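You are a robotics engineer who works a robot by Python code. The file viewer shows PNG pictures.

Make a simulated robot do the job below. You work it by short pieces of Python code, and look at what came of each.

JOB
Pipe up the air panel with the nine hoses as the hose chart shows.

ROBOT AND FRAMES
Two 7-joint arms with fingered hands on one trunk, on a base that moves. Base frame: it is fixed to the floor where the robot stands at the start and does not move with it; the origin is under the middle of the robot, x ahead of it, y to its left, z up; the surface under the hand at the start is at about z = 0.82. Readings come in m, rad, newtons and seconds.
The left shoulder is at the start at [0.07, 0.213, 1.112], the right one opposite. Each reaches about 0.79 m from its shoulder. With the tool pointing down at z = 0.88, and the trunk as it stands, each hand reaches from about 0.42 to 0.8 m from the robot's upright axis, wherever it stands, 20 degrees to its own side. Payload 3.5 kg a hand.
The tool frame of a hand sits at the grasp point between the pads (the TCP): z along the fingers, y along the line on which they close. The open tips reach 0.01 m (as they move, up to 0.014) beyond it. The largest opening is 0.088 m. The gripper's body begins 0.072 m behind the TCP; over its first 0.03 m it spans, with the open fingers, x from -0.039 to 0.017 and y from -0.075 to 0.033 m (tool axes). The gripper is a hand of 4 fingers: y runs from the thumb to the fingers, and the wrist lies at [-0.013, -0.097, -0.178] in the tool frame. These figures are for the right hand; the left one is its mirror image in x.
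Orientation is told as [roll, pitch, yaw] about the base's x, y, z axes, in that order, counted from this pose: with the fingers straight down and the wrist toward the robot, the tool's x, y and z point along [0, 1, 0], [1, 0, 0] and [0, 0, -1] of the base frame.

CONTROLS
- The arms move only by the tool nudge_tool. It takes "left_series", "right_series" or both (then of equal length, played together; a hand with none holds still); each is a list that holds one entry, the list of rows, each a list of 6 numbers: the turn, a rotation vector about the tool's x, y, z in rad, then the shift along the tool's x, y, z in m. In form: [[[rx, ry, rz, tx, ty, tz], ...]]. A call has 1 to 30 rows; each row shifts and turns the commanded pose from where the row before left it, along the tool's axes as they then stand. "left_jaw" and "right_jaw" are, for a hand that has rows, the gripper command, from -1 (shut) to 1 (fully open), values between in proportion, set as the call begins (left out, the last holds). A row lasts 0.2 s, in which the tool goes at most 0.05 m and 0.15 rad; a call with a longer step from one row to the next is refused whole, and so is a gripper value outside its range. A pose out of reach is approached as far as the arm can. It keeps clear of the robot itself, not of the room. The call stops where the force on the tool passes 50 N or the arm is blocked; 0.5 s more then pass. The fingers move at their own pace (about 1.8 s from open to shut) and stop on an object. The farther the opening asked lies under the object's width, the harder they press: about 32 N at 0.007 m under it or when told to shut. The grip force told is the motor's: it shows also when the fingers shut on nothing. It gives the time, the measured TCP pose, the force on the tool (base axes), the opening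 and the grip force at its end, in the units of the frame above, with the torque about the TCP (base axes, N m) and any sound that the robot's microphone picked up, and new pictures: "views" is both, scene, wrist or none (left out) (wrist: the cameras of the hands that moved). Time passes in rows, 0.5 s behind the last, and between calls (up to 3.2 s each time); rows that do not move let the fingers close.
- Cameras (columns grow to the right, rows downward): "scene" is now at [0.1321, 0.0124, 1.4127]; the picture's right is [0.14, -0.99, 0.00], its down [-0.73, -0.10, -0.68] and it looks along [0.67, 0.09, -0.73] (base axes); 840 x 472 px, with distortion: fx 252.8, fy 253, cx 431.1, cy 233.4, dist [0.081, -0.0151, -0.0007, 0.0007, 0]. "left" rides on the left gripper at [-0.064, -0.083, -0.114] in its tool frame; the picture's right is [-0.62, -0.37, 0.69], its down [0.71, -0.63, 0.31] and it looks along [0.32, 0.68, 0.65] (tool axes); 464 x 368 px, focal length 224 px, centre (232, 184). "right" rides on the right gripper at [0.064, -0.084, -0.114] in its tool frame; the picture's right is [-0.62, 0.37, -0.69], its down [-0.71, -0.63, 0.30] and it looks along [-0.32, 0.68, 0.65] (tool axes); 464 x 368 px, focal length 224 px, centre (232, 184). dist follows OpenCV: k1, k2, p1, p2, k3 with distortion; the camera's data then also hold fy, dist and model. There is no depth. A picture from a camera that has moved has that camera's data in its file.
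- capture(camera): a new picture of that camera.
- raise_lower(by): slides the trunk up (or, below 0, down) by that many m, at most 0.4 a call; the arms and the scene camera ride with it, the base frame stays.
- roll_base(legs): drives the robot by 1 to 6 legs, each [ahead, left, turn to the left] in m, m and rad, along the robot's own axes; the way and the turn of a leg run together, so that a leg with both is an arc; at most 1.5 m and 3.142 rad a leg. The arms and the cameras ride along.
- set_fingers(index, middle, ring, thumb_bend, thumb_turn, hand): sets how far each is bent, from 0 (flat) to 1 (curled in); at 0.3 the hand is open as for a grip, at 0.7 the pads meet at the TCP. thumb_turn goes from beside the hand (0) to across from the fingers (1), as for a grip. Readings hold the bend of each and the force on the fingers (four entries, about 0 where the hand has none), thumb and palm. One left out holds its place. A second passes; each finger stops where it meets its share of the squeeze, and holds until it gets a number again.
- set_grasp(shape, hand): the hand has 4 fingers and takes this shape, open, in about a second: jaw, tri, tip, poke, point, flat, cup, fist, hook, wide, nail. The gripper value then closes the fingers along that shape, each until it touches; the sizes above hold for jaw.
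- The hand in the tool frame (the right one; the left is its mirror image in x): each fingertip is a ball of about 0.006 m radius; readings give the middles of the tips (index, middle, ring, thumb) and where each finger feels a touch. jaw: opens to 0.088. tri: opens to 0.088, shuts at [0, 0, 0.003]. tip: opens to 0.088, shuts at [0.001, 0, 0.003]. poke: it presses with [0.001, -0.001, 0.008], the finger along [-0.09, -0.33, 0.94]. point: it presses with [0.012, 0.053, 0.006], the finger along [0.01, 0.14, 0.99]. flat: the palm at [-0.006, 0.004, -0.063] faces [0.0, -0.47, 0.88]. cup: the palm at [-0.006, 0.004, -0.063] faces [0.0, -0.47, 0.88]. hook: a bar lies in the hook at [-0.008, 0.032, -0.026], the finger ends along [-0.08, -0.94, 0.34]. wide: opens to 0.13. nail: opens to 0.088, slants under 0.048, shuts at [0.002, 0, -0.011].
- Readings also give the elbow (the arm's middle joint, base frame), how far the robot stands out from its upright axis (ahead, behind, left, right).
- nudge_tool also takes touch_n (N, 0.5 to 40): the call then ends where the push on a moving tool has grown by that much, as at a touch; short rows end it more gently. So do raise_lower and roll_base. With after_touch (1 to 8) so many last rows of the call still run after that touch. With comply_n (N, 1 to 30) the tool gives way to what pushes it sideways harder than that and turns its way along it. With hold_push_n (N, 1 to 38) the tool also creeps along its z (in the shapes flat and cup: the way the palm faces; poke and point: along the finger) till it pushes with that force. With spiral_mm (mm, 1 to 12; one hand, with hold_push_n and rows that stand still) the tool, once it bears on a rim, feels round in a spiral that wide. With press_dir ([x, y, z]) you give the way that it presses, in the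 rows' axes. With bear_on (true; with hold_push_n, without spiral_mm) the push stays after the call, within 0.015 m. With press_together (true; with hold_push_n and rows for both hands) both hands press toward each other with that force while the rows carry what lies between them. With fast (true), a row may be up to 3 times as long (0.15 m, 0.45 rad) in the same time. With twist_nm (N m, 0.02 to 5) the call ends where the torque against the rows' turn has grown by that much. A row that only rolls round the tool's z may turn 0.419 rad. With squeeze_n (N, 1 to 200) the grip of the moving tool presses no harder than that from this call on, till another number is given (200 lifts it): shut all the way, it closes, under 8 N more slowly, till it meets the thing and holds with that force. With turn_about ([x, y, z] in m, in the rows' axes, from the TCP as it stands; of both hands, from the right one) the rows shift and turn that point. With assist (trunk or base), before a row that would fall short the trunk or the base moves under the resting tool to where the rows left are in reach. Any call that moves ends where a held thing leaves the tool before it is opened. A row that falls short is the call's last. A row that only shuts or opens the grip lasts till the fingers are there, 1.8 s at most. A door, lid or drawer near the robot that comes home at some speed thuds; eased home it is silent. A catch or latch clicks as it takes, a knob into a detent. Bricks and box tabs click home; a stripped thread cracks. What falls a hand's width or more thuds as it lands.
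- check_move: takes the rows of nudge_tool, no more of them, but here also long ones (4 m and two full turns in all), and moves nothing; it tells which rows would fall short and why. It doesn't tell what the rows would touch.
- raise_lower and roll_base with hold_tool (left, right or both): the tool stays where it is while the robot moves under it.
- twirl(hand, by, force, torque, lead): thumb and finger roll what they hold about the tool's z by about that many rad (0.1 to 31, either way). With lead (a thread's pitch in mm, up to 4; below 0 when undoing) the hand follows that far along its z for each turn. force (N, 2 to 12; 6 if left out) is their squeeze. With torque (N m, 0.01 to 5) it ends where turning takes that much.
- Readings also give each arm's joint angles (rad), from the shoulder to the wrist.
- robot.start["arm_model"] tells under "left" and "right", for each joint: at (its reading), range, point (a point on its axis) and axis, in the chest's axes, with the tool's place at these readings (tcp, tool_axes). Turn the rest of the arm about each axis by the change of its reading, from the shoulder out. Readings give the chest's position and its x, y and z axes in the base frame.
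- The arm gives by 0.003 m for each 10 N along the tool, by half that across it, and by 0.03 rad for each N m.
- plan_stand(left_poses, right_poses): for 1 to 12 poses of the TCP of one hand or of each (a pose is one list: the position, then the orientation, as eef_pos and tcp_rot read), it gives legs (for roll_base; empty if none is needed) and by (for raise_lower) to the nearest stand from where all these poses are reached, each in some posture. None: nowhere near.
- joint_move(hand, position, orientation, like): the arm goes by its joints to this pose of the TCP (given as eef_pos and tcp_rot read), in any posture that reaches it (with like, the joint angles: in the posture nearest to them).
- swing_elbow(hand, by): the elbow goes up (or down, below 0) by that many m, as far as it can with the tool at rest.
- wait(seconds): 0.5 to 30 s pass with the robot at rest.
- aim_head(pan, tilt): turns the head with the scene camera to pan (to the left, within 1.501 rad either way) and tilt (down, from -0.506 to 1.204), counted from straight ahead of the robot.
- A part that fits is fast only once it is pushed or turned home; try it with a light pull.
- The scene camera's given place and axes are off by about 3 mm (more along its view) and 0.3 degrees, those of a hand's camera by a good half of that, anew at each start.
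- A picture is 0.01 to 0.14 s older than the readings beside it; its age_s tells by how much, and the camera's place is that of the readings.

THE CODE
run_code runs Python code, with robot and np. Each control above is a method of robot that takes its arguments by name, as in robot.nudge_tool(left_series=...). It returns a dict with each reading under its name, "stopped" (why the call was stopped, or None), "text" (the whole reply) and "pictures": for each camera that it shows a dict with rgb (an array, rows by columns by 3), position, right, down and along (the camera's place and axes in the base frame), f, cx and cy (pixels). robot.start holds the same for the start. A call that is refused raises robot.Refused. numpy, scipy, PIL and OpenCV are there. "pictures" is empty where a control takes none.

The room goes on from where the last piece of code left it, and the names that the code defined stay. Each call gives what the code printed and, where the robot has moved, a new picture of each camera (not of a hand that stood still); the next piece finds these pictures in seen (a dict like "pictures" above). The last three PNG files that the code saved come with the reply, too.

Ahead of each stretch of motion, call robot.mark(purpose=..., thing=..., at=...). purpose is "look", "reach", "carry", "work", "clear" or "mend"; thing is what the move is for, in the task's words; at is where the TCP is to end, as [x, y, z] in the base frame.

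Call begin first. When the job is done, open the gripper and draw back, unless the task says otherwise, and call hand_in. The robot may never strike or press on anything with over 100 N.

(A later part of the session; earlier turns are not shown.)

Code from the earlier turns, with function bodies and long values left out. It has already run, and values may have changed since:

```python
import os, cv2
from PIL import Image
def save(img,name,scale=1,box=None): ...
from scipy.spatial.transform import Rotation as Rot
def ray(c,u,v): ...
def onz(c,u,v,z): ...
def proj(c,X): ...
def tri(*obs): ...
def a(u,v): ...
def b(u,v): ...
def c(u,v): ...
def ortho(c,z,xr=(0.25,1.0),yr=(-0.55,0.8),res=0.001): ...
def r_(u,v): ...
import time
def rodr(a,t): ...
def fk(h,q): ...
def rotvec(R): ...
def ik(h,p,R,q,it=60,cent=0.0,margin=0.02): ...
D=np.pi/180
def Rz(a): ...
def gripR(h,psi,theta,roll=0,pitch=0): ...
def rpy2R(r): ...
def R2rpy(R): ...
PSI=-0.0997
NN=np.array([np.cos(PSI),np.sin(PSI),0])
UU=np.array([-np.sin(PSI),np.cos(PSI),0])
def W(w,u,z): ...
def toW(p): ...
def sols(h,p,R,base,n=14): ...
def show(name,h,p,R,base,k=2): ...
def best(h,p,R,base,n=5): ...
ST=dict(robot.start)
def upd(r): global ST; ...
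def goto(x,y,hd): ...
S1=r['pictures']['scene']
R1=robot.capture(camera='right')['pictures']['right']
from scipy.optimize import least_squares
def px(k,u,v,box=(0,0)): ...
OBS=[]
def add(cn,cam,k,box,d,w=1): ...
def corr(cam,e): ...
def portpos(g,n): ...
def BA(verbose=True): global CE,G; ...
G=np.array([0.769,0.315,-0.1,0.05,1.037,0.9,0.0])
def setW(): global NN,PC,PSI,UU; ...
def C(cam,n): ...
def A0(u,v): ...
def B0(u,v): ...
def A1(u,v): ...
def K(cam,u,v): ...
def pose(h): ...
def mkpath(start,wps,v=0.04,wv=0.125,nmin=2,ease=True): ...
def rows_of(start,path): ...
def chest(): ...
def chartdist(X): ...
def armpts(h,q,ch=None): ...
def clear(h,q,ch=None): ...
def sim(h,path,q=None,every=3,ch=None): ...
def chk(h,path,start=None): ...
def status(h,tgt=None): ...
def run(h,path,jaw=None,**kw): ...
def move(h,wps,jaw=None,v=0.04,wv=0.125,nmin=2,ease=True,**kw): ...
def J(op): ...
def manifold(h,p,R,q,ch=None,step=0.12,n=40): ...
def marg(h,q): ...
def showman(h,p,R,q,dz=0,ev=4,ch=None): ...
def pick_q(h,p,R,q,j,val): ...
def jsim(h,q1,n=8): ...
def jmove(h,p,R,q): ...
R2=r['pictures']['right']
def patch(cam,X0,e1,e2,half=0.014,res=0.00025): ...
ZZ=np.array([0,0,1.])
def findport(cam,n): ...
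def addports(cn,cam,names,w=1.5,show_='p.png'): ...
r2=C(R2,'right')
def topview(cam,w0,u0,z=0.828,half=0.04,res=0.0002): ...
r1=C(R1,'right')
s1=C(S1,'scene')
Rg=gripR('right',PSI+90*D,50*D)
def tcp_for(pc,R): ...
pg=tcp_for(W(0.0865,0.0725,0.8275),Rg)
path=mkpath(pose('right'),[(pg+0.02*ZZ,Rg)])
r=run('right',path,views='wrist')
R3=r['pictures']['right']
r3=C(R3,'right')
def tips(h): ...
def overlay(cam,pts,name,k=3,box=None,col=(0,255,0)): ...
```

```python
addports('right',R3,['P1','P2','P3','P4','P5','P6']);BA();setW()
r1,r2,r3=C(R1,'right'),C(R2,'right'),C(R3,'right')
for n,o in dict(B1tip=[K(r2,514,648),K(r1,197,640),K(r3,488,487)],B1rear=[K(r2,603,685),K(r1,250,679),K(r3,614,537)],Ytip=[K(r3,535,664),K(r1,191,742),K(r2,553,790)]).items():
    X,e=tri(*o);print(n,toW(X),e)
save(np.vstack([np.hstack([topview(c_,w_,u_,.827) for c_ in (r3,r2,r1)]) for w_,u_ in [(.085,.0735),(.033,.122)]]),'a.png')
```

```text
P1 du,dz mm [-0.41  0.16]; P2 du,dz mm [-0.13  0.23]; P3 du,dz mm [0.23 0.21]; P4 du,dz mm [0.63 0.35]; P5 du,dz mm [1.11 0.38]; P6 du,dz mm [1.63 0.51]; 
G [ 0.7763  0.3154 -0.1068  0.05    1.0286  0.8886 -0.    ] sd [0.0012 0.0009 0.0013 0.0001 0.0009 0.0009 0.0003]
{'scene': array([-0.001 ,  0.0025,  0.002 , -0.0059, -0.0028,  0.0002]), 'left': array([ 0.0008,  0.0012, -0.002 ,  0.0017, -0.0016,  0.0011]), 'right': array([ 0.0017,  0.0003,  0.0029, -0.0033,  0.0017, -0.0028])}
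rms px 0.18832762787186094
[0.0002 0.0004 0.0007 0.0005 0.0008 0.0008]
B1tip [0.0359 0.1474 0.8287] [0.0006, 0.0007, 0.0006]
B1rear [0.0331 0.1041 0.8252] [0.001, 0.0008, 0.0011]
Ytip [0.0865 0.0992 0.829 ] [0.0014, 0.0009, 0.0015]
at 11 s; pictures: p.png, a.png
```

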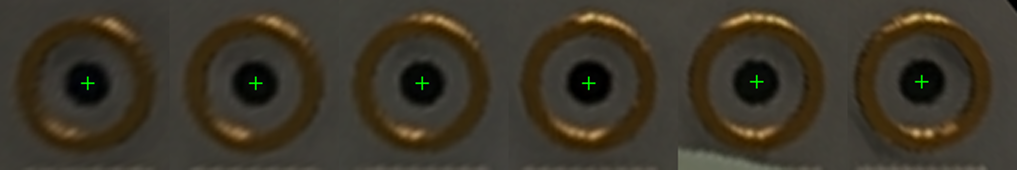

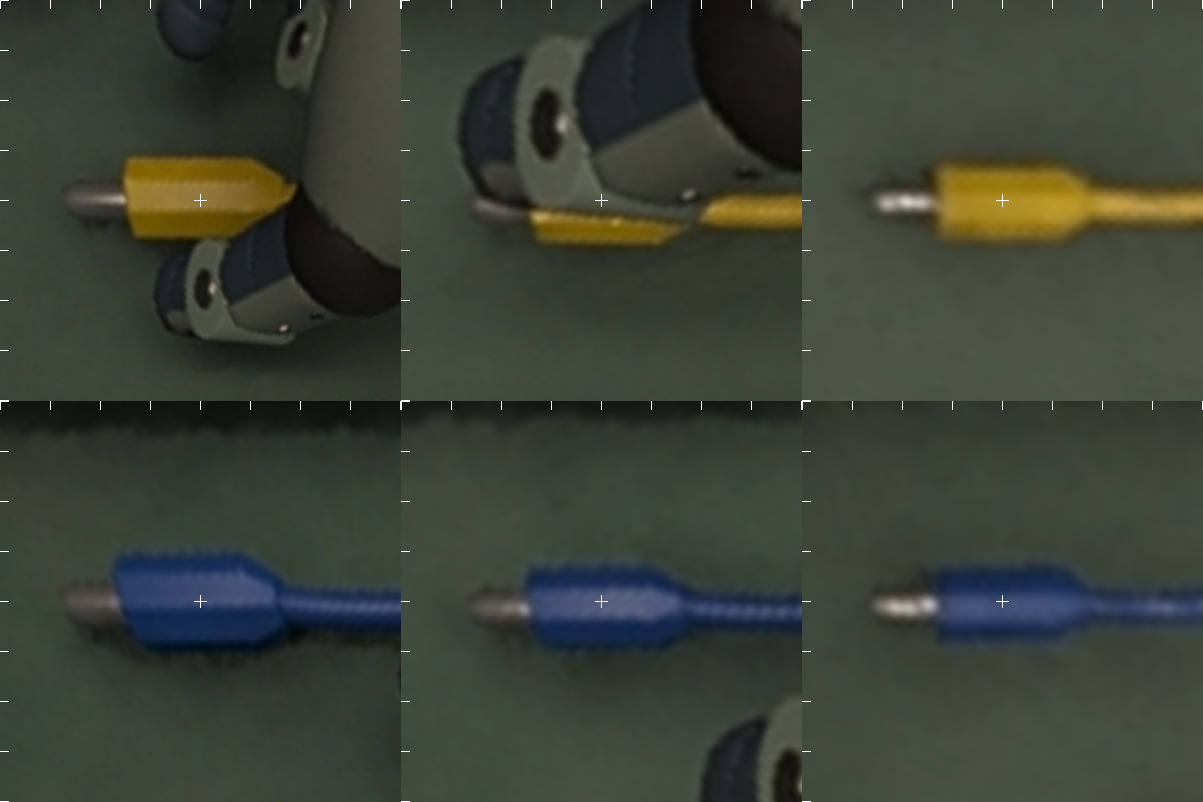

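```python
def tcp_for(pc,R): return np.array(pc)-R@np.array([0,-0.0006,0.003])
pg=tcp_for(W(0.0855,0.073,0.8277),Rg)
r=move('right',[(pg,Rg)],v=0.008,touch_n=3);print(toW(tips('right')),ST['right_finger forces'])
def grip(h,jaw=-1,sq=25,n=1,**kw):
    r=upd(robot.nudge_tool(**{h+'_series':[[[0.]*6]*n],h+'_jaw':jaw},squeeze_n=sq,**kw));status(h);print('   tips',ST[h+'_fingertips'][0],ST[h+'_fingertips'][3],ST[h+'_finger forces']);return r
if not r['stopped']:
    r=grip('right',views='wrist');print(r['text'])
    R4=r['pictures']['right'];overlay(C(R4,'right'),tips('right'),'a.png',6,(140,160,300,300))
```

```text
right W[0.0831 0.0696 0.8314] F[0.3, -0.3, 0.3] w0.0343 grip0.1 stop=None err [-1.8 -1.5  1.4] 0.005 
   q [ 2.05  0.27  0.2   1.89 -0.43  0.42 -0.05] elb [ 0.27 -0.15  1.22] chart [0.181, 0.091, 0.095, 0.146, 0.246] chestz 1.1119
[[0.0596 0.0719 0.8286]
 [0.0858 0.0377 0.8569]
 [0.0901 0.0233 0.854 ]
 [0.1083 0.0706 0.8291]] [0.0, 0.0, 0.1, 0.0, 0.1, 0.0]
right W[0.0833 0.0696 0.8313] F[0.2, 0.1, 1.5] w0.0060 grip24.9 stop=None 
   q [ 2.05  0.27  0.2   1.89 -0.43  0.42 -0.05] elb [ 0.27 -0.15  1.22] chart [0.181, 0.091, 0.095, 0.146, 0.246] chestz 1.1119
   tips [0.0, 0.009, 0.0035] [0.0009, -0.0108, 0.0014] [23.3, 0.1, 0.0, 0.1, 23.4, 0.0]
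time: 14.5
left_eef_pos: [0.6606, 0.7983, 1.2817]
left_tcp_rot: [-0.001, 0.003, -0.092]
left_contact_force: [-0.4, -1.0, -0.1]
left_mean force: [-0.02, 0.16, -0.2]
left_wrist_torque: [0.0, 0.0, 0.01]
left_width: 0.0879
left_grip_force: 0.0
left_shape: jaw
left_bend: [0.3, 0.3, 0.3, 0.3, 0.97]
left_finger forces: [0.1, 0.0, 0.0, 0.0, 0.0, 0.1]
left_fingertips: [[-0.0046, 0.0492, 0.002], [0.0094, 0.049, 0.0027], [0.0235, 0.0493, -0.0003], [-0.0002, -0.0502, 0.0009]]
left_joint angles: [2.965, -0.079, -0.918, 1.335, -1.21, -0.853, 0.41]
left_elbow: [0.3435, 0.7046, 1.4008]
right_eef_pos: [0.7009, 0.3934, 0.8313]
right_tcp_rot: [0.699, 0.0, -0.103]
right_contact_force: [0.2, 0.1, 1.5]
right_mean force: [0.1, 0.01, 0.2]
right_wrist_torque: [-0.01, 0.03, 0.0]
right_width: 0.006
right_grip_force: 24.9
right_shape: tip
right_bend: [0.67, 0.96, 0.98, 0.66, 1.0]
right_finger forces: [23.3, 0.1, 0.0, 0.1, 23.4, 0.0]
right_fingertips: [[0.0, 0.009, 0.0035], [-0.0081, -0.0024, -0.0443], [-0.0213, -0.0055, -0.0497], [0.0009, -0.0108, 0.0014]]
right_touch: [[-0.0004, 0.0055, 0.0032], -, -, [-0.0006, -0.007, 0.0027]]
right_joint angles: [2.046, 0.267, 0.204, 1.894, -0.429, 0.415, -0.049]
right_elbow: [0.4916, 0.1909, 1.2193]
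right joints allow a turn about the tool's z of: [4.363, -1.745]
trunk travel left (down, up): [-0.675, 0.165]
robot x, y, heading: [0.1797, 0.5035, -0.096]
stands out: [0.562, 0.265, 0.424, 0.347]
chest position: [0.1835, 0.5039, 1.1119]
chest axes: [[0.9956, -0.0936, -0.0029], [0.0936, 0.9956, -0.0002], [0.0029, 0.0, 1.0]]
head pan, tilt: [-0.101, 0.798]
at 14 s; pictures: scene, right, a.png
```

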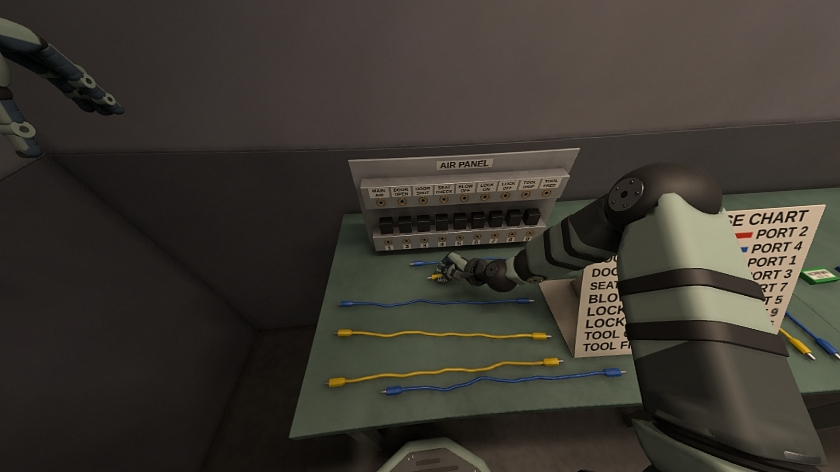

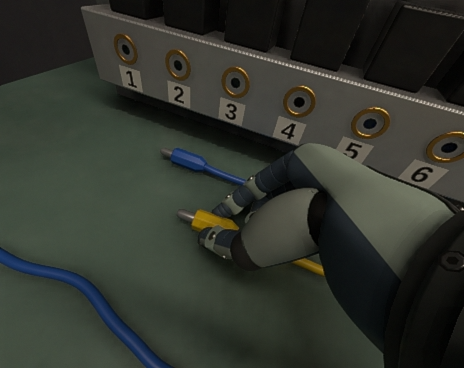

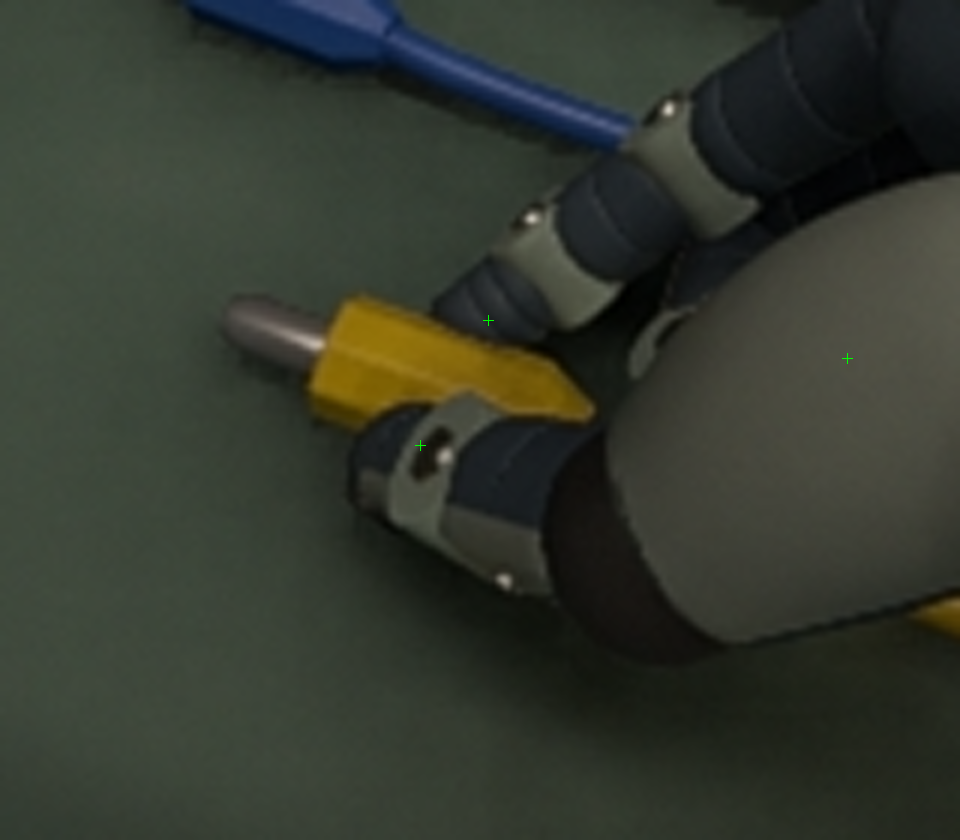

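```python
TH=50*D
def tool_ray(h,cam,u,v):
    p,R=pose(h);o,d=ray(cam,u,v);return R.T@(o-p),R.T@d
def on_y(h,cam,u,v,y):
    o,d=tool_ray(h,cam,u,v);return o+d*(y-o[1])/d[1]
r4=C(R4,'right')
for uv in [(221,315),(245,322),(333,355),(598,440)]:
    X=on_y('right',r4,*px(6,*uv,(140,160)),-0.00075);p,R=pose('right');print(X,toW(p+R@X))
Rins=gripR('right',PSI,TH,58*D)
wps=[(W(0.095,0.10,0.875),gripR('right',PSI+88*D,TH,5*D)),(W(0.19,0.285,0.915),gripR('right',PSI+62*D,TH,25*D)),(W(0.15,0.245,0.905),gripR('right',PSI+25*D,TH,50*D)),(W(0.075,0.2,0.8886),Rins)]
path=mkpath(pose('right'),wps,v=0.03);print(len(path));q=sim('right',path,every=2);chk('right',path);sim('right',mkpath(path[-1],[(W(.014,.2,.8886),Rins)]),q)
```

```text
[ 0.0189 -0.0008  0.0274] [0.0842 0.1016 0.8225]
[ 0.0168 -0.0008  0.0247] [0.0841 0.0983 0.8232]
[ 0.0085 -0.0008  0.0165] [0.0841 0.0867 0.8241]
[-0.0128 -0.0008 -0.0083] [0.084  0.0544 0.8294]
21
1 [ 2.18  0.21  0.27  1.95 -0.27  0.36  0.16] e0.000 m0.56 elb [ 0.28 -0.14  1.26] chart [0.223, 0.128, 0.13, 0.169, 0.269]
3 [ 2.27  0.08  0.42  2.02 -0.04  0.4   0.53] e0.000 m0.48 elb [ 0.3  -0.1   1.28] chart [0.263, 0.197, 0.201, 0.224, 0.321]
5 [ 2.33 -0.06  0.58  2.03  0.17  0.39  0.88] e0.000 m0.34 elb [ 0.31 -0.05  1.3 ] chart [0.298, 0.263, 0.274, 0.285, 0.375]
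7 [ 2.37 -0.2   0.75  2.    0.36  0.31  1.21] e0.000 m0.20 elb [ 0.33 -0.01  1.3 ] chart [0.329, 0.322, 0.344, 0.346, 0.43]
9 [ 2.39 -0.31  0.89  1.9   0.51  0.15  1.5 ] e0.000 m0.09 elb [0.34 0.02 1.3 ] chart [0.347, 0.358, 0.401, 0.401, 0.473]
11 [ 2.35 -0.27  0.91  1.91  0.55  0.14  1.71] e0.000 m0.13 elb [0.33 0.02 1.29] chart [0.337, 0.346, 0.397, 0.397, 0.456]
13 [ 2.3  -0.22  0.91  1.91  0.58  0.14  1.89] e0.000 m0.18 elb [0.32 0.   1.29] chart [0.321, 0.325, 0.383, 0.384, 0.429]
15 [ 2.24 -0.15  0.9   1.89  0.59  0.13  2.05] e0.000 m0.25 elb [ 0.3  -0.02  1.28] chart [0.3, 0.301, 0.364, 0.367, 0.398]
17 [ 2.19 -0.12  0.89  1.86  0.63  0.16  2.22] e0.000 m0.28 elb [ 0.29 -0.03  1.27] chart [0.284, 0.284, 0.353, 0.355, 0.369]
19 [ 2.12 -0.1   0.85  1.76  0.66  0.17  2.34] e0.000 m0.30 elb [ 0.28 -0.03  1.25] chart [0.264, 0.264, 0.338, 0.342, 0.345]
20 [ 2.11 -0.1   0.84  1.73  0.66  0.16  2.36] e0.000 m0.30 elb [ 0.28 -0.04  1.24] chart [0.26, 0.26, 0.336, 0.34, 0.341]
every row is in reach
right fingertips at the last pose, as now bent (base frame): [[0.724, 0.518, 0.879], [0.685, 0.503, 0.905], [0.672, 0.509, 0.906], [0.724, 0.529, 0.896]]
2 [ 2.03 -0.11  0.78  1.47  0.59  0.03  2.21] e0.000 m0.29 elb [ 0.27 -0.03  1.22] chart [0.245, 0.245, 0.326, 0.342, 0.357]
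at 14 s; pictures: scene
```

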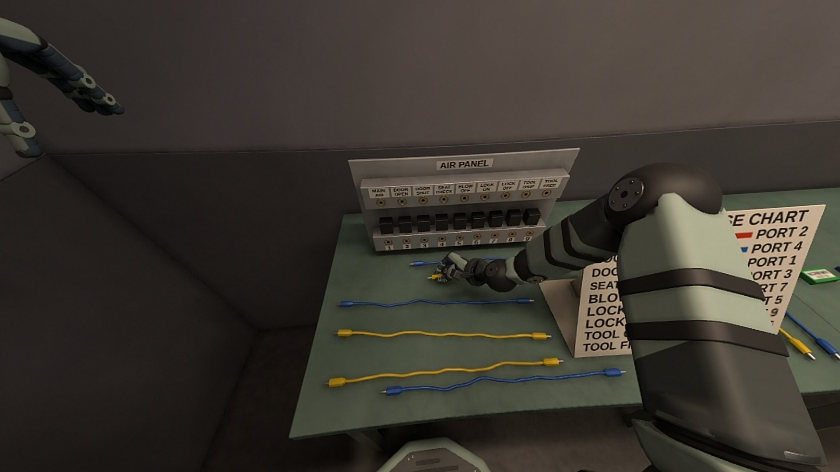

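```python
def mark(purpose,thing,at): robot.mark(purpose=purpose,thing=thing,at=[round(float(x),4) for x in at])
mark('carry','yellow hose to port 1',W(.014,.2,.8886))
r=run('right',path,views='both');print(ST['right_fingertips'],ST.get('right_touch'))
R5=r['pictures']['right'];S5=r['pictures']['scene'];L5=robot.capture(camera='left')['pictures']['left']
overlay(C(R5,'right'),list(tips('right'))+[portpos(G,'P1')],'a.png',3);save(S5['rgb'],'b.png',3,(280,120,700,420));save(L5['rgb'],'c.png',5,(330,0,464,250))
```

```text
right W[0.0764 0.1984 0.8877] F[0.0, -0.5, 0.0] w0.0058 grip24.8 stop=None err [ 1.4 -1.6 -0.9] 0.006 
   q [ 2.06 -0.05  0.92  1.75  0.74  0.21  2.33] elb [ 0.28 -0.04  1.24] chart [0.243, 0.243, 0.335, 0.339, 0.34] chestz 1.1112
[[0.0, 0.009, 0.0035], [-0.0072, -0.0018, -0.0499], [-0.0213, -0.0031, -0.0552], [0.0015, -0.0108, 0.0012]] [[0.0014, 0.0065, 0.0027], None, None, [0.002, -0.0066, 0.0018]]
at 20 s; pictures: scene, right, a.png, b.png, c.png
```

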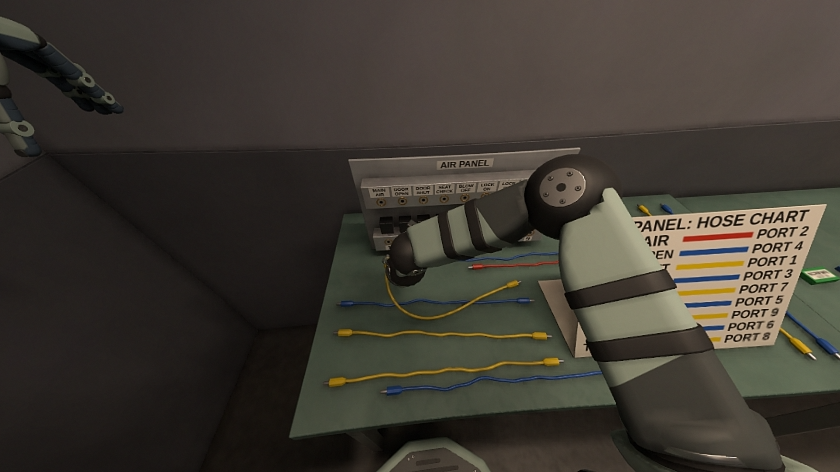

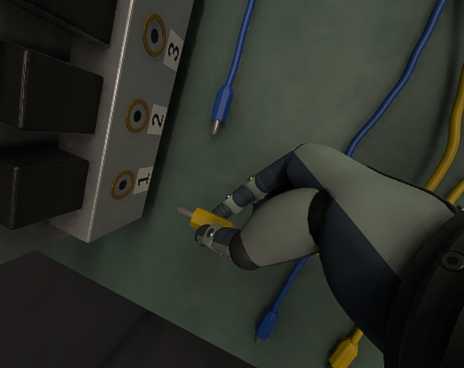

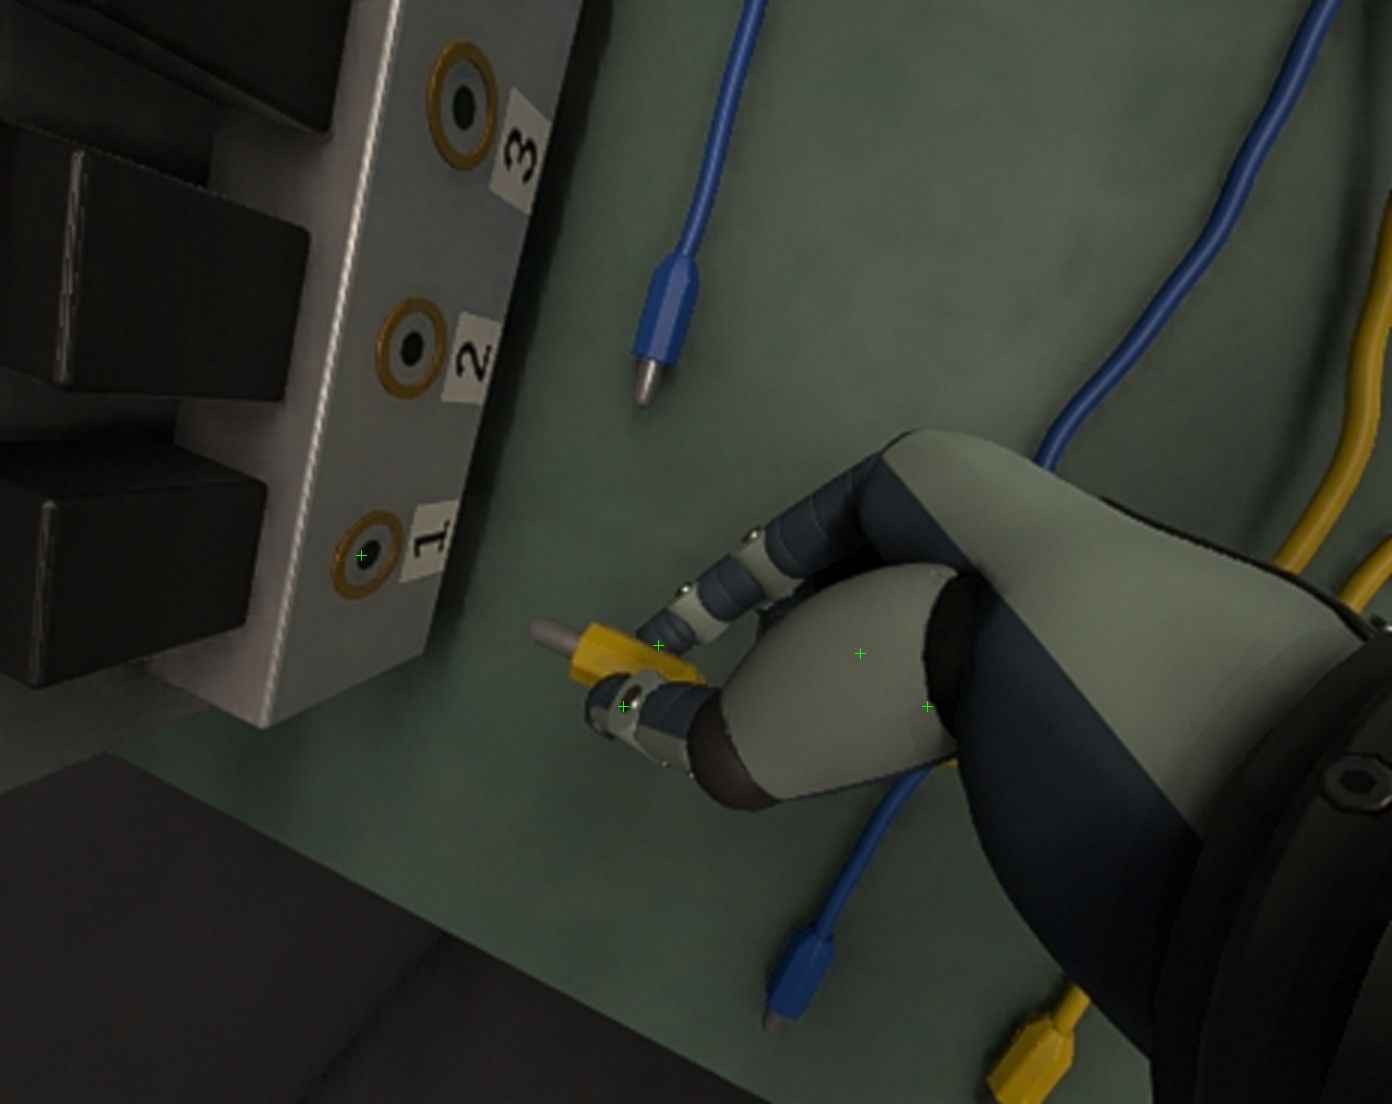

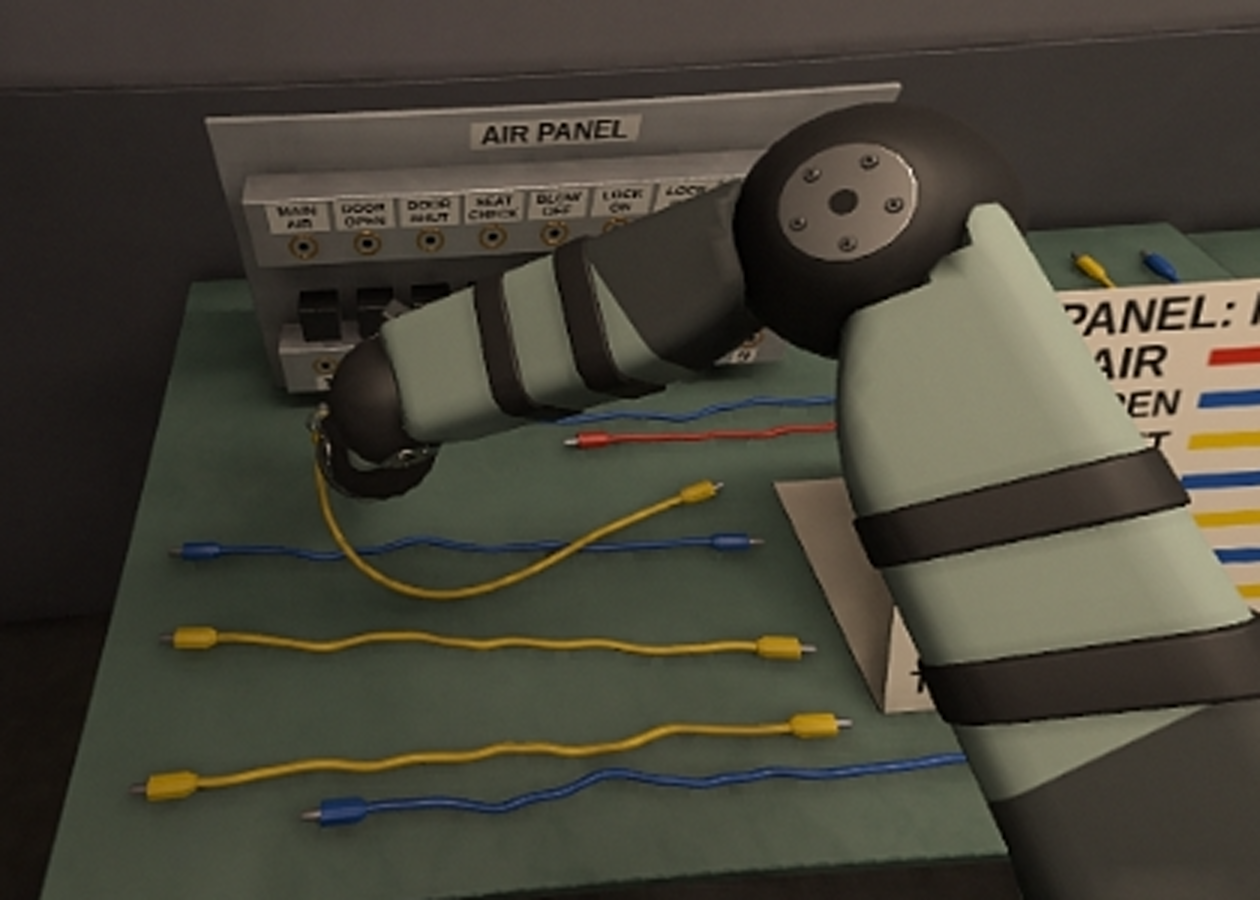

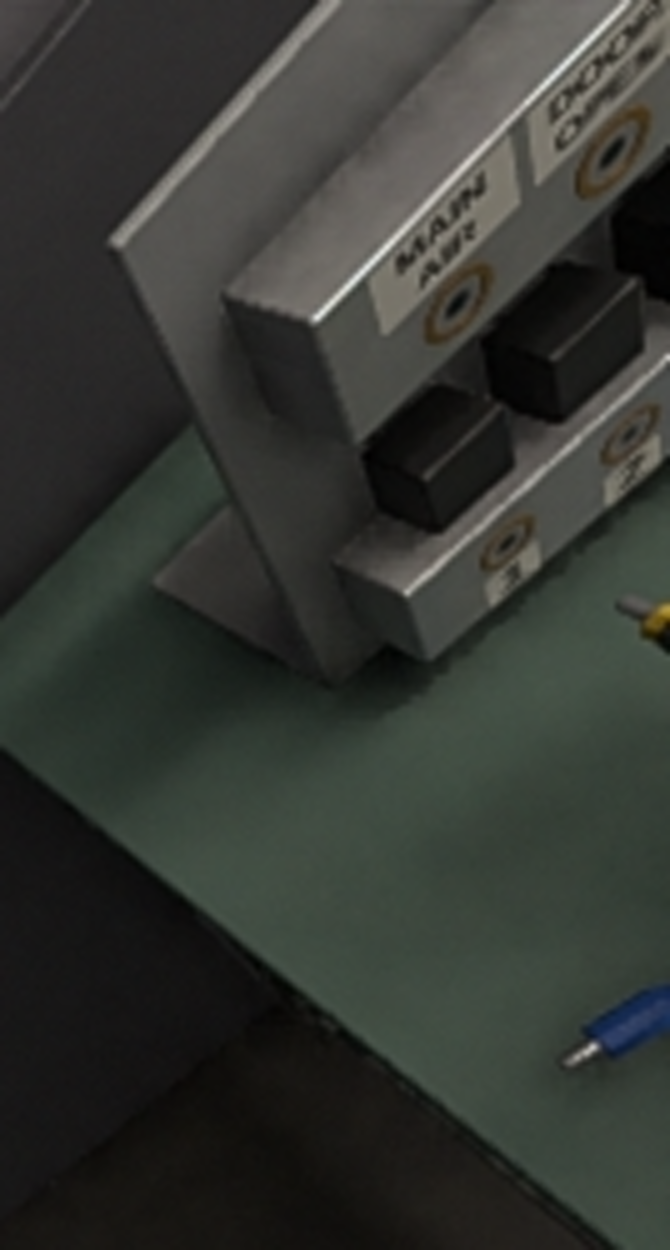

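```python
print(robot.capture(camera='right').keys())
addports('right',R5,['P1','P2','P3'],show_=None);addports('left',L5,['T1','T2','P1','P2'],w=1,show_=None);BA();setW()
def camfix(cn,cam,names):
    # shift this frame so that the seen ports fit the model
    cc=C(cam,cn);ob=[(n,findport(cc,n)[0]) for n in names]
    def f(e):
        c2=corr(cc,e);return np.concatenate([(proj(c2,portpos(G,n))[0]-uv)/0.25 for n,uv in ob]+[e/np.r_[[.0007]*3,[.002]*3]])
    s=least_squares(f,np.zeros(6),x_scale=.001);print('camfix',cn,np.round(s.x*1000,1),np.round(s.fun[:2*len(ob)]*.25,2));return corr(cc,s.x)
r5=camfix('right',R5,['P1','P2','P3']);l5=camfix('left',L5,['T1','T2','P1','P2'])
def gam(im,g=0.7): return np.clip(255*(im/255.)**g,0,255).astype(np.uint8)
save(gam(R5['rgb']),'a.png',14,(168,195,248,250));save(gam(L5['rgb']),'b.png',20,(420,100,464,135))
```

```text
dict_keys(['stopped', 'text', 'taken', 'pictures'])
P1 du,dz mm [ 0.31 -2.46]; P2 du,dz mm [-0.44 -2.48]; P3 du,dz mm [-1.06 -2.65]; 
T1 du,dz mm [ 0.61 -0.58]; T2 du,dz mm [ 0.37 -1.02]; P1 du,dz mm [ 0.92 -0.  ]; P2 du,dz mm [ 1.01 -0.23]; 
G [ 0.7754  0.3156 -0.1067  0.05    1.0285  0.8884 -0.    ] sd [0.0006 0.0004 0.0013 0.0001 0.0007 0.0007 0.0003]
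{'scene': array([-0.0011,  0.0031,  0.0014, -0.0061, -0.003 ,  0.0001]), 'left': array([ 0.0008,  0.0015, -0.0026,  0.0012, -0.0009,  0.0011]), 'right': array([ 0.0012,  0.001 ,  0.0024, -0.0029,  0.0017, -0.0029])}
rms px 0.18541234610568447
[0.0002 0.0004 0.0006 0.0005 0.0009 0.0007]
camfix right [-0.1 -0.   0.1  0.2  0.1 -0.4] [ 0.03 -0.07  0.04  0.09 -0.07 -0.02]
camfix left [-0.1 -0.1 -0.1  0.1  0.8 -0.6] [ 0.02 -0.01 -0.13 -0.06  0.05  0.07  0.08 -0.01]
at 20 s; pictures: a.png, b.png
```

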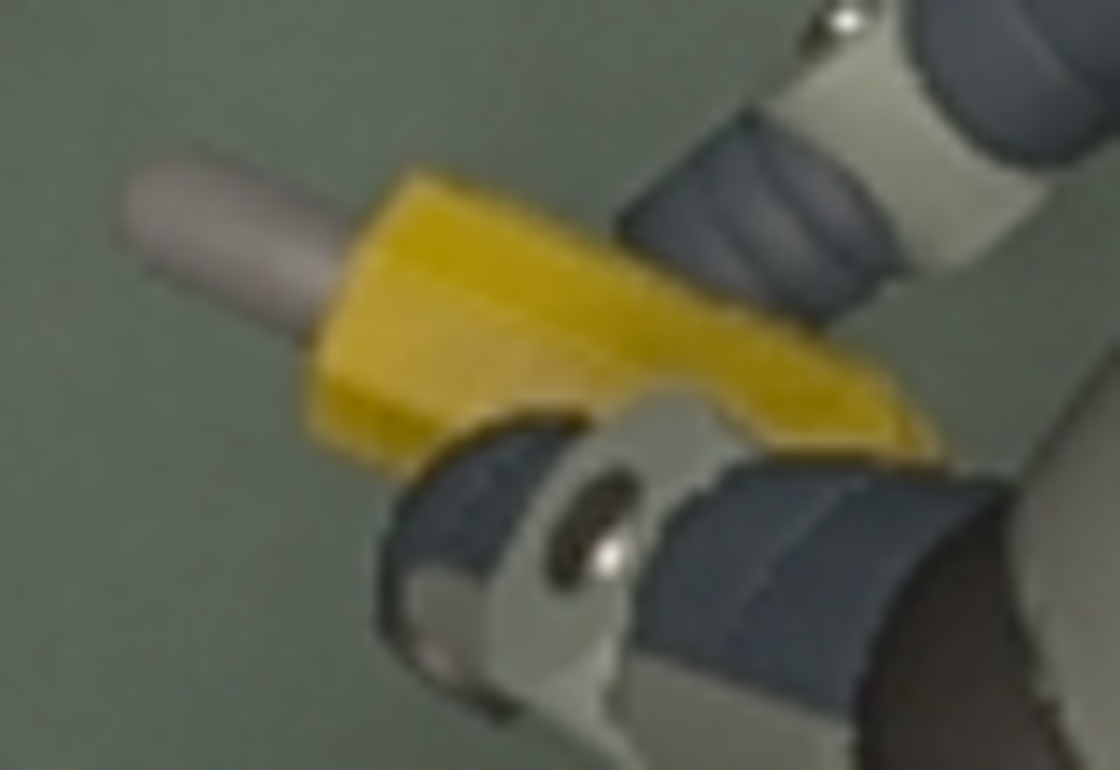

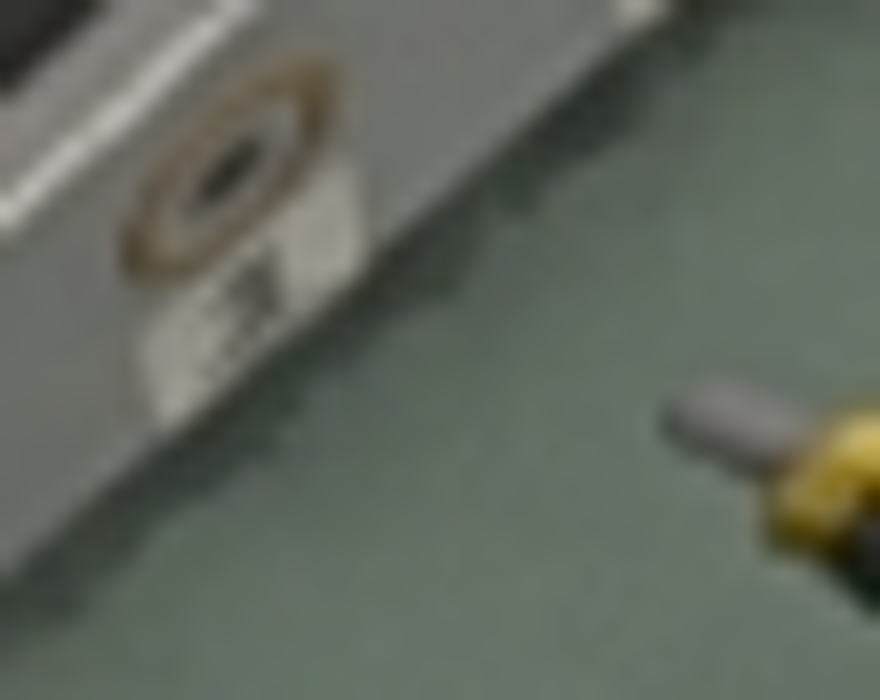

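```python
from scipy.ndimage import gaussian_filter
DIM=dict(r=0.0081,L1=0.024,L2=0.006,r2=0.0035,rp=0.003,Lp=0.014,Lt=0.005,rt=0.0015,rh=0.003)
def frame_from(d,roll=0):
    d=d/np.linalg.norm(d);a_=np.cross(ZZ,d);a_/=np.linalg.norm(a_);b_=np.cross(d,a_)
    return np.stack([d,a_,b_],1)@rodr(np.array([1.,0,0]),roll)
def ringpts(x,r,n): t=np.arange(n)*2*np.pi/n;return np.stack([np.full(n,x),r*np.cos(t),r*np.sin(t)],1)
SS=8
def render(cam,F,M,box,dm=None,sig=0.6):
    dm=dm or DIM;Wd,Hd=box[2]-box[0],box[3]-box[1];lab=np.zeros((Hd*SS,Wd*SS),np.uint8)
    def pp(X): return np.round(((proj(cam,X@M.T+F)-box[:2]+.5)*SS-.5)*16).astype(np.int32)
    def poly(X,l): cv2.fillConvexPoly(lab,cv2.convexHull(pp(X)),l,8,4)
    o=M.T@(np.array(cam['position'])-F)
    a_,b_,c_=ringpts(0,dm['r'],6),ringpts(-dm['L1'],dm['r'],6),ringpts(-dm['L1']-dm['L2'],dm['r2'],6)
    def pin(): poly(np.vstack([ringpts(0,dm['rp'],20),ringpts(dm['Lp']-dm['Lt'],dm['rp'],20),ringpts(dm['Lp']-dm['Lt']*.45,(dm['rp']*.62+dm['rt']*.38)*1.06,20),ringpts(dm['Lp'],dm['rt'],20)]),1)
    def hose(): poly(np.vstack([ringpts(-dm['L1']-dm['L2'],dm['rh'],16),ringpts(-dm['L1']-dm['L2']-.005,dm['rh'],16)]),15)
    def body():
        poly(np.vstack([a_,c_,b_]),15)
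        for i in range(6):
            j=(i+1)%6
            for q_,l in ((np.array([a_[i],a_[j],b_[j],b_[i]]),3+i),(np.array([b_[i],b_[j],c_[j],c_[i]]),9+i)):
                n=np.cross(q_[1]-q_[0],q_[2]-q_[0]);ctr=q_.mean(0);n*=np.sign(n[1:]@ctr[1:])
                if n@(o-ctr)>0: poly(q_,l)
        if o[0]>0: poly(a_,2)
    if o[0]>0: hose();body();pin()
    else: pin();body();hose()
    cov=np.stack([(lab==l).reshape(Hd,SS,Wd,SS).mean((1,3)) for l in range(16)],-1)
    return gaussian_filter(cov,(sig,sig,0),mode='nearest')
def mkview(cam,F,M,excl=(),pad=5):
    X=np.vstack([ringpts(0.015,.003,6),ringpts(0,.008,6),ringpts(-.03,.008,6)])@M.T+F;uv=proj(cam,X);Hh,Ww=cam['rgb'].shape[:2]
    box=np.array([max(0,int(uv[:,0].min())-pad),max(0,int(uv[:,1].min())-pad),min(Ww,int(uv[:,0].max())+pad+1),min(Hh,int(uv[:,1].max())+pad+1)])
    cov=render(cam,F,M,box);m=cv2.dilate((cov[...,0]<0.7).astype(np.uint8),cv2.getStructuringElement(cv2.MORPH_ELLIPSE,(2*pad-3,2*pad-3)))
    for e in excl: cv2.fillPoly(m,[np.round(np.array(e)-box[:2]).astype(np.int32)],0)
    m[cv2.dilate((cov[...,15]>0.6).astype(np.uint8),np.ones((3,3),np.uint8))>0]=0
    return dict(cam=cam,box=box,m=m>0,img=cam['rgb'][box[1]:box[3],box[0]:box[2]].astype(float))
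def vres(v,F,M,dm=None,full=False):
    cov=render(v['cam'],F,M,v['box'],dm);Hd,Wd=v['m'].shape;yy,xx=np.mgrid[:Hd,:Wd];xx=xx/Wd-.5;yy=yy/Hd-.5
    A_=np.concatenate([cov,(cov[...,0]*xx)[...,None],(cov[...,0]*yy)[...,None]],-1);Am=A_[v['m']];y=v['img'][v['m']]
    mu=np.zeros((18,3));body_=cov[...,3:9].sum(-1)[v['m']]>0.8
    if body_.any(): mu[2:16]=y[body_].mean(0)
    lam=np.r_[1e-3,1e-3,[0.15]*14,1e-2,1e-2]
    co=np.linalg.solve(Am.T@Am+np.diag(lam),Am.T@y+lam[:,None]*mu)
    if full: return A_@co
    return (Am@co-y).ravel()
def lm(f,x,steps,it=14,hub=8.):
    x=np.array(x,float);lam=1e-2
    def cost(r): a_=np.abs(r);return np.where(a_<hub,r*r,2*hub*a_-hub*hub).sum()
    r=f(x);c0=cost(r)
    for k in range(it):
        Jm=np.stack([(f(x+np.eye(len(x))[i]*s)-f(x-np.eye(len(x))[i]*s))/2 for i,s in enumerate(steps)],1);w=np.minimum(1,hub/np.maximum(np.abs(r),1e-9))
        H=Jm.T@(Jm*w[:,None]);g=Jm.T@(w*r);ok=False
        for tr in range(6):
            dx=-np.linalg.solve(H+lam*np.diag(np.diag(H))+1e-6*np.eye(len(x)),g);r2=f(x+dx*steps);c2=cost(r2)
            if c2<c0: x=x+dx*steps;r=r2;ok=c0-c2>2e-4*c0;c0=c2;lam/=4;break
            lam*=5
        if not ok: break
    return x,c0/len(r)
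def wire(v,F,M,k=10,dm=None):
    dm=dm or DIM;box=v['box'];im=cv2.resize(gam(v['img']),None,fx=k,fy=k,interpolation=cv2.INTER_CUBIC)
    sy=cv2.resize(gam(np.clip(vres(v,F,M,dm,True),0,255)*(0.45+0.55*v['m'][...,None])),None,fx=k,fy=k,interpolation=cv2.INTER_CUBIC)
    for u,vv in proj(v['cam'],np.vstack([ringpts(0,dm['r'],6),ringpts(-dm['L1'],dm['r'],6),[[dm['Lp'],0,0],[0,0,0]]])@M.T+F):
        cv2.drawMarker(im,(int(round((u-box[0]+.5)*k-.5)),int(round((vv-box[1]+.5)*k-.5))),(0,255,0),0,7,1)
    return np.hstack([im,sy])
def stack(ims):
    Wm=max(i.shape[1] for i in ims);return np.vstack([np.pad(i,((0,4),(0,Wm-i.shape[1]),(0,0))) for i in ims])
t0=time.time()
F0=W(0.034,0.1355,0.827);M0=frame_from(UU)
r3=camfix('right',R3,['P1','P2','P3','P4','P5','P6'])
vs=[mkview(r3,F0,M0),mkview(r5,F0,M0)]
keys=['r','L1','L2','rp','Lp','rt']
def f(x):
    dm={**DIM,**dict(zip(keys,x[6:]))};M=M0@Rot.from_rotvec(x[3:6]).as_matrix();return np.concatenate([vres(v,F0+x[:3],M,dm) for v in vs])
x,c_=lm(f,np.r_[np.zeros(6),[DIM[k] for k in keys]],np.r_[[2e-4]*3,.03,.015,.015,[2e-4]*6],25)
dm={**DIM,**dict(zip(keys,x[6:]))};M=M0@Rot.from_rotvec(x[3:6]).as_matrix();print(toW(F0+x[:3]),x[3:6],dm,c_,time.time()-t0)
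save(stack([wire(v,F0+x[:3],M,10,dm) for v in vs]),'a.png')
```

```text
camfix right [ 0.1  0.4 -0.5 -0.1  0.2  0.7] [-0.02 -0.   -0.03  0.01  0.01 -0.08 -0.    0.02  0.05 -0.01  0.    0.08]
[0.0338 0.1352 0.8266] [-0.1824 -0.0383  0.0033] {'r': np.float64(0.006933919813669359), 'L1': np.float64(0.02230399747195629), 'L2': np.float64(0.008794491163793565), 'r2': 0.0035, 'rp': np.float64(0.0010395720282282063), 'Lp': np.float64(0.012685645959385169), 'Lt': 0.005, 'rt': np.float64(0.0007716861360487257), 'rh': 0.003} 59.51667477136798 3.1148464679718018
at 20 s; pictures: a.png
```

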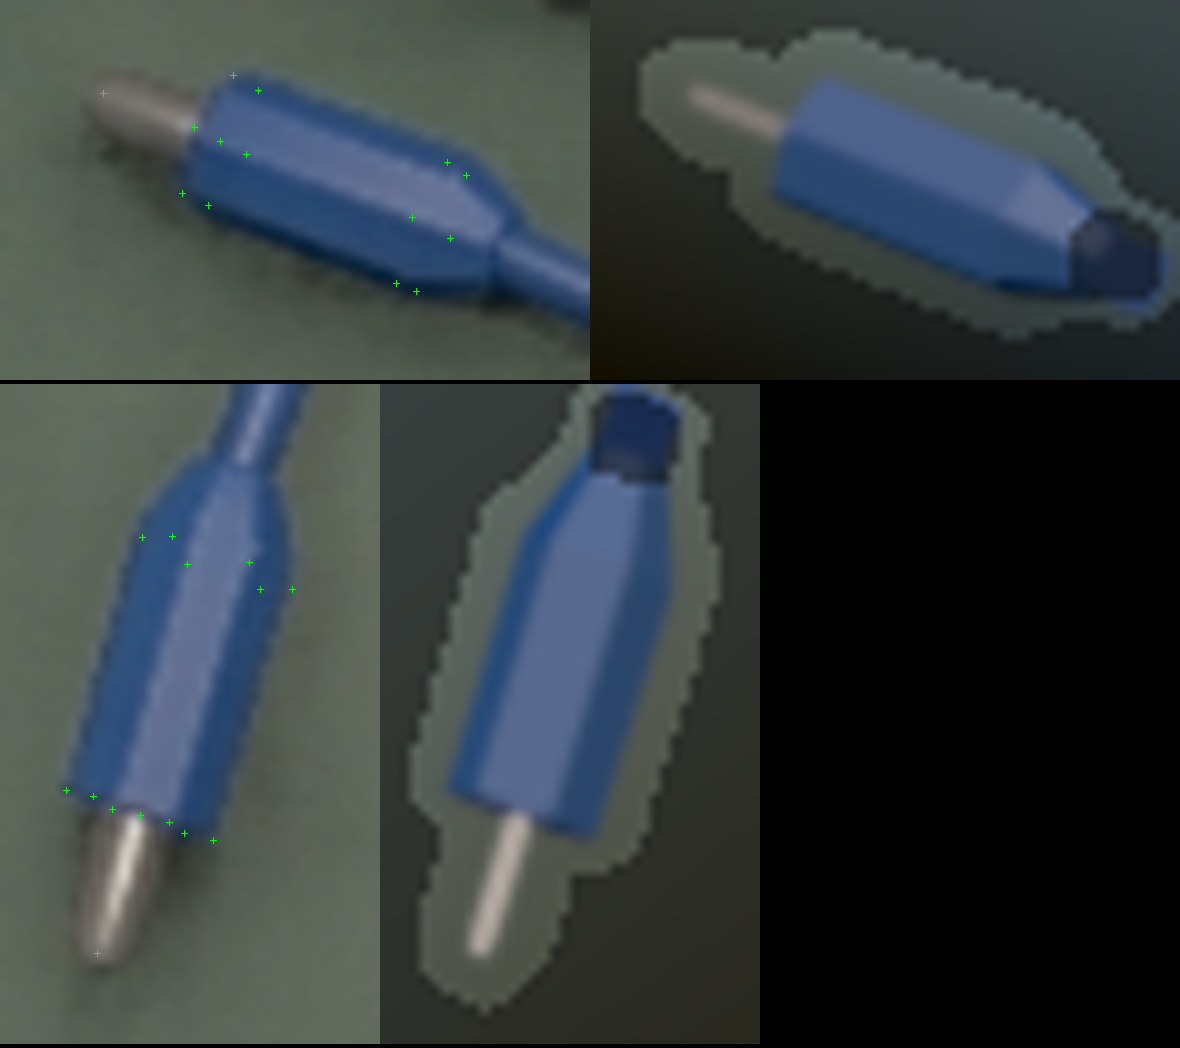

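```python
NF=8
DIM=dict(r=0.0075,L1=0.023,L2=0.008,r2=0.0035,rp=0.003,Lp=0.0135,Lt=0.005,rt=0.0015,rh=0.003)
NL=4+2*NF
def render(cam,F,M,box,dm=None,sig=0.6):
    dm=dm or DIM;Wd,Hd=box[2]-box[0],box[3]-box[1];lab=np.zeros((Hd*SS,Wd*SS),np.uint8)
    def pp(X): return np.round(((proj(cam,X@M.T+F)-box[:2]+.5)*SS-.5)*16).astype(np.int32)
    def poly(X,l): cv2.fillConvexPoly(lab,cv2.convexHull(pp(X)),l,8,4)
    o=M.T@(np.array(cam['position'])-F)
    a_,b_,c_=ringpts(0,dm['r'],NF),ringpts(-dm['L1'],dm['r'],NF),ringpts(-dm['L1']-dm['L2'],dm['r2'],NF)
    def pin(): poly(np.vstack([ringpts(0,dm['rp'],20),ringpts(dm['Lp']-dm['Lt'],dm['rp'],20),ringpts(dm['Lp']-dm['Lt']*.45,(dm['rp']*.62+dm['rt']*.38)*1.06,20),ringpts(dm['Lp'],dm['rt'],20)]),1)
    def hose(): poly(np.vstack([ringpts(-dm['L1']-dm['L2'],dm['rh'],16),ringpts(-dm['L1']-dm['L2']-.005,dm['rh'],16)]),NL-1)
    def body():
        for i in range(NF):
            j=(i+1)%NF
            for q_,l in ((np.array([a_[i],a_[j],b_[j],b_[i]]),3+i),(np.array([b_[i],b_[j],c_[j],c_[i]]),3+NF+i)):
                n=np.cross(q_[1]-q_[0],q_[2]-q_[0]);ctr=q_.mean(0);n*=np.sign(n[1:]@ctr[1:])
                if n@(o-ctr)>0: poly(q_,l)
        if o[0]>0: poly(a_,2)
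        if o[0]<-0.03: poly(c_,NL-1)
    if o[0]>0: hose();body();pin()
    else: pin();body();hose()
    blk=lab.reshape(Hd,SS,Wd,SS).transpose(0,2,1,3).reshape(Hd*Wd,-1).astype(np.int64)
    cov=np.bincount((blk+NL*np.arange(Hd*Wd)[:,None]).ravel(),minlength=NL*Hd*Wd).reshape(Hd,Wd,NL)/SS**2
    return gaussian_filter(cov,(sig,sig,0),mode='nearest')
def mkview(cam,F,M,excl=(),pad=5):
    X=np.vstack([ringpts(0.015,.003,6),ringpts(0,.008,6),ringpts(-.03,.008,6)])@M.T+F;uv=proj(cam,X);Hh,Ww=cam['rgb'].shape[:2]
    box=np.array([max(0,int(uv[:,0].min())-pad),max(0,int(uv[:,1].min())-pad),min(Ww,int(uv[:,0].max())+pad+1),min(Hh,int(uv[:,1].max())+pad+1)])
    cov=render(cam,F,M,box);m=cv2.dilate((cov[...,0]<0.7).astype(np.uint8),cv2.getStructuringElement(cv2.MORPH_ELLIPSE,(2*pad-3,2*pad-3)))
    for e in excl: cv2.fillPoly(m,[np.round(np.array(e)-box[:2]).astype(np.int32)],0)
    m[cv2.dilate((cov[...,NL-1]>0.6).astype(np.uint8),np.ones((3,3),np.uint8))>0]=0
    return dict(cam=cam,box=box,m=m>0,img=cam['rgb'][box[1]:box[3],box[0]:box[2]].astype(float))
def vres(v,F,M,dm=None,full=False):
    cov=render(v['cam'],F,M,v['box'],dm);Hd,Wd=v['m'].shape;yy,xx=np.mgrid[:Hd,:Wd]
    e=proj(v['cam'],np.array([F,F+M[:,0]*.012]))-v['box'][:2];t=e[1]-e[0];t/=np.linalg.norm(t);sc=v['cam']['f']*.003/np.linalg.norm(F-v['cam']['position'])
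    s=((xx-e[0,0])*-t[1]+(yy-e[0,1])*t[0])/sc;xx=xx/Wd-.5;yy=yy/Hd-.5
    lum=np.ones(3)/3**.5
    A_=np.concatenate([cov,(cov[...,0]*xx)[...,None],(cov[...,0]*yy)[...,None]],-1);Am=A_[v['m']];y=v['img'][v['m']]
    mu=np.zeros((NL+2,3));body_=cov[...,3:3+NF].sum(-1)[v['m']]>0.8
    if body_.any(): mu[2:NL]=y[body_].mean(0)
    lam=np.r_[1e-3,1e-3,[0.15]*(NL-2),1e-2,1e-2]
    co=np.linalg.solve(Am.T@Am+np.diag(lam),Am.T@y+lam[:,None]*mu)
    if full: return A_@co
    r=Am@co-y
    # brightness counts little on the shiny pin and in the shadows of the background
    bgd=co[0]/np.linalg.norm(co[0]);wl=0.7*np.clip(cov[...,0]+cov[...,1],0,1)[v['m']] if 'wl' not in v else v['wl'];v['wl']=wl
    return (r-np.outer(wl*(r@bgd),bgd)).ravel()
def wire(v,F,M,k=10,dm=None):
    dm=dm or DIM;box=v['box'];im=cv2.resize(gam(v['img']),None,fx=k,fy=k,interpolation=cv2.INTER_CUBIC)
    sy=cv2.resize(gam(np.clip(vres(v,F,M,dm,True),0,255)*(0.45+0.55*v['m'][...,None])),None,fx=k,fy=k,interpolation=cv2.INTER_CUBIC)
    for u,vv in proj(v['cam'],np.vstack([ringpts(0,dm['r'],NF),ringpts(-dm['L1'],dm['r'],NF),[[dm['Lp'],0,0],[0,0,0]]])@M.T+F):
        cv2.drawMarker(im,(int(round((u-box[0]+.5)*k-.5)),int(round((vv-box[1]+.5)*k-.5))),(0,255,0),0,7,1)
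    return np.hstack([im,sy])
M0=frame_from(UU,np.pi/8);vs=[mkview(r3,F0,M0),mkview(r5,F0,M0)]
x,c_=lm(f,np.r_[np.zeros(6),[DIM[k] for k in keys]],np.r_[[2e-4]*3,.03,.015,.015,[2e-4]*6],25)
dm={**DIM,**dict(zip(keys,x[6:]))};M=M0@Rot.from_rotvec(x[3:6]).as_matrix();print(toW(F0+x[:3]),x[3:6],dm,c_)
save(stack([wire(v,F0+x[:3],M,10,dm) for v in vs]),'a.png')
```

```text
[0.0334 0.1352 0.826 ] [-0.3992 -0.0206  0.0278] {'r': np.float64(0.007172779335657173), 'L1': np.float64(0.023960772974211123), 'L2': np.float64(0.0064329818645072435), 'r2': 0.0035, 'rp': np.float64(0.0007773451868194301), 'Lp': np.float64(0.012743160136446587), 'Lt': 0.005, 'rt': np.float64(-0.00020886338593817597), 'rh': 0.003} 15.746559855819612
at 20 s; pictures: a.png
```

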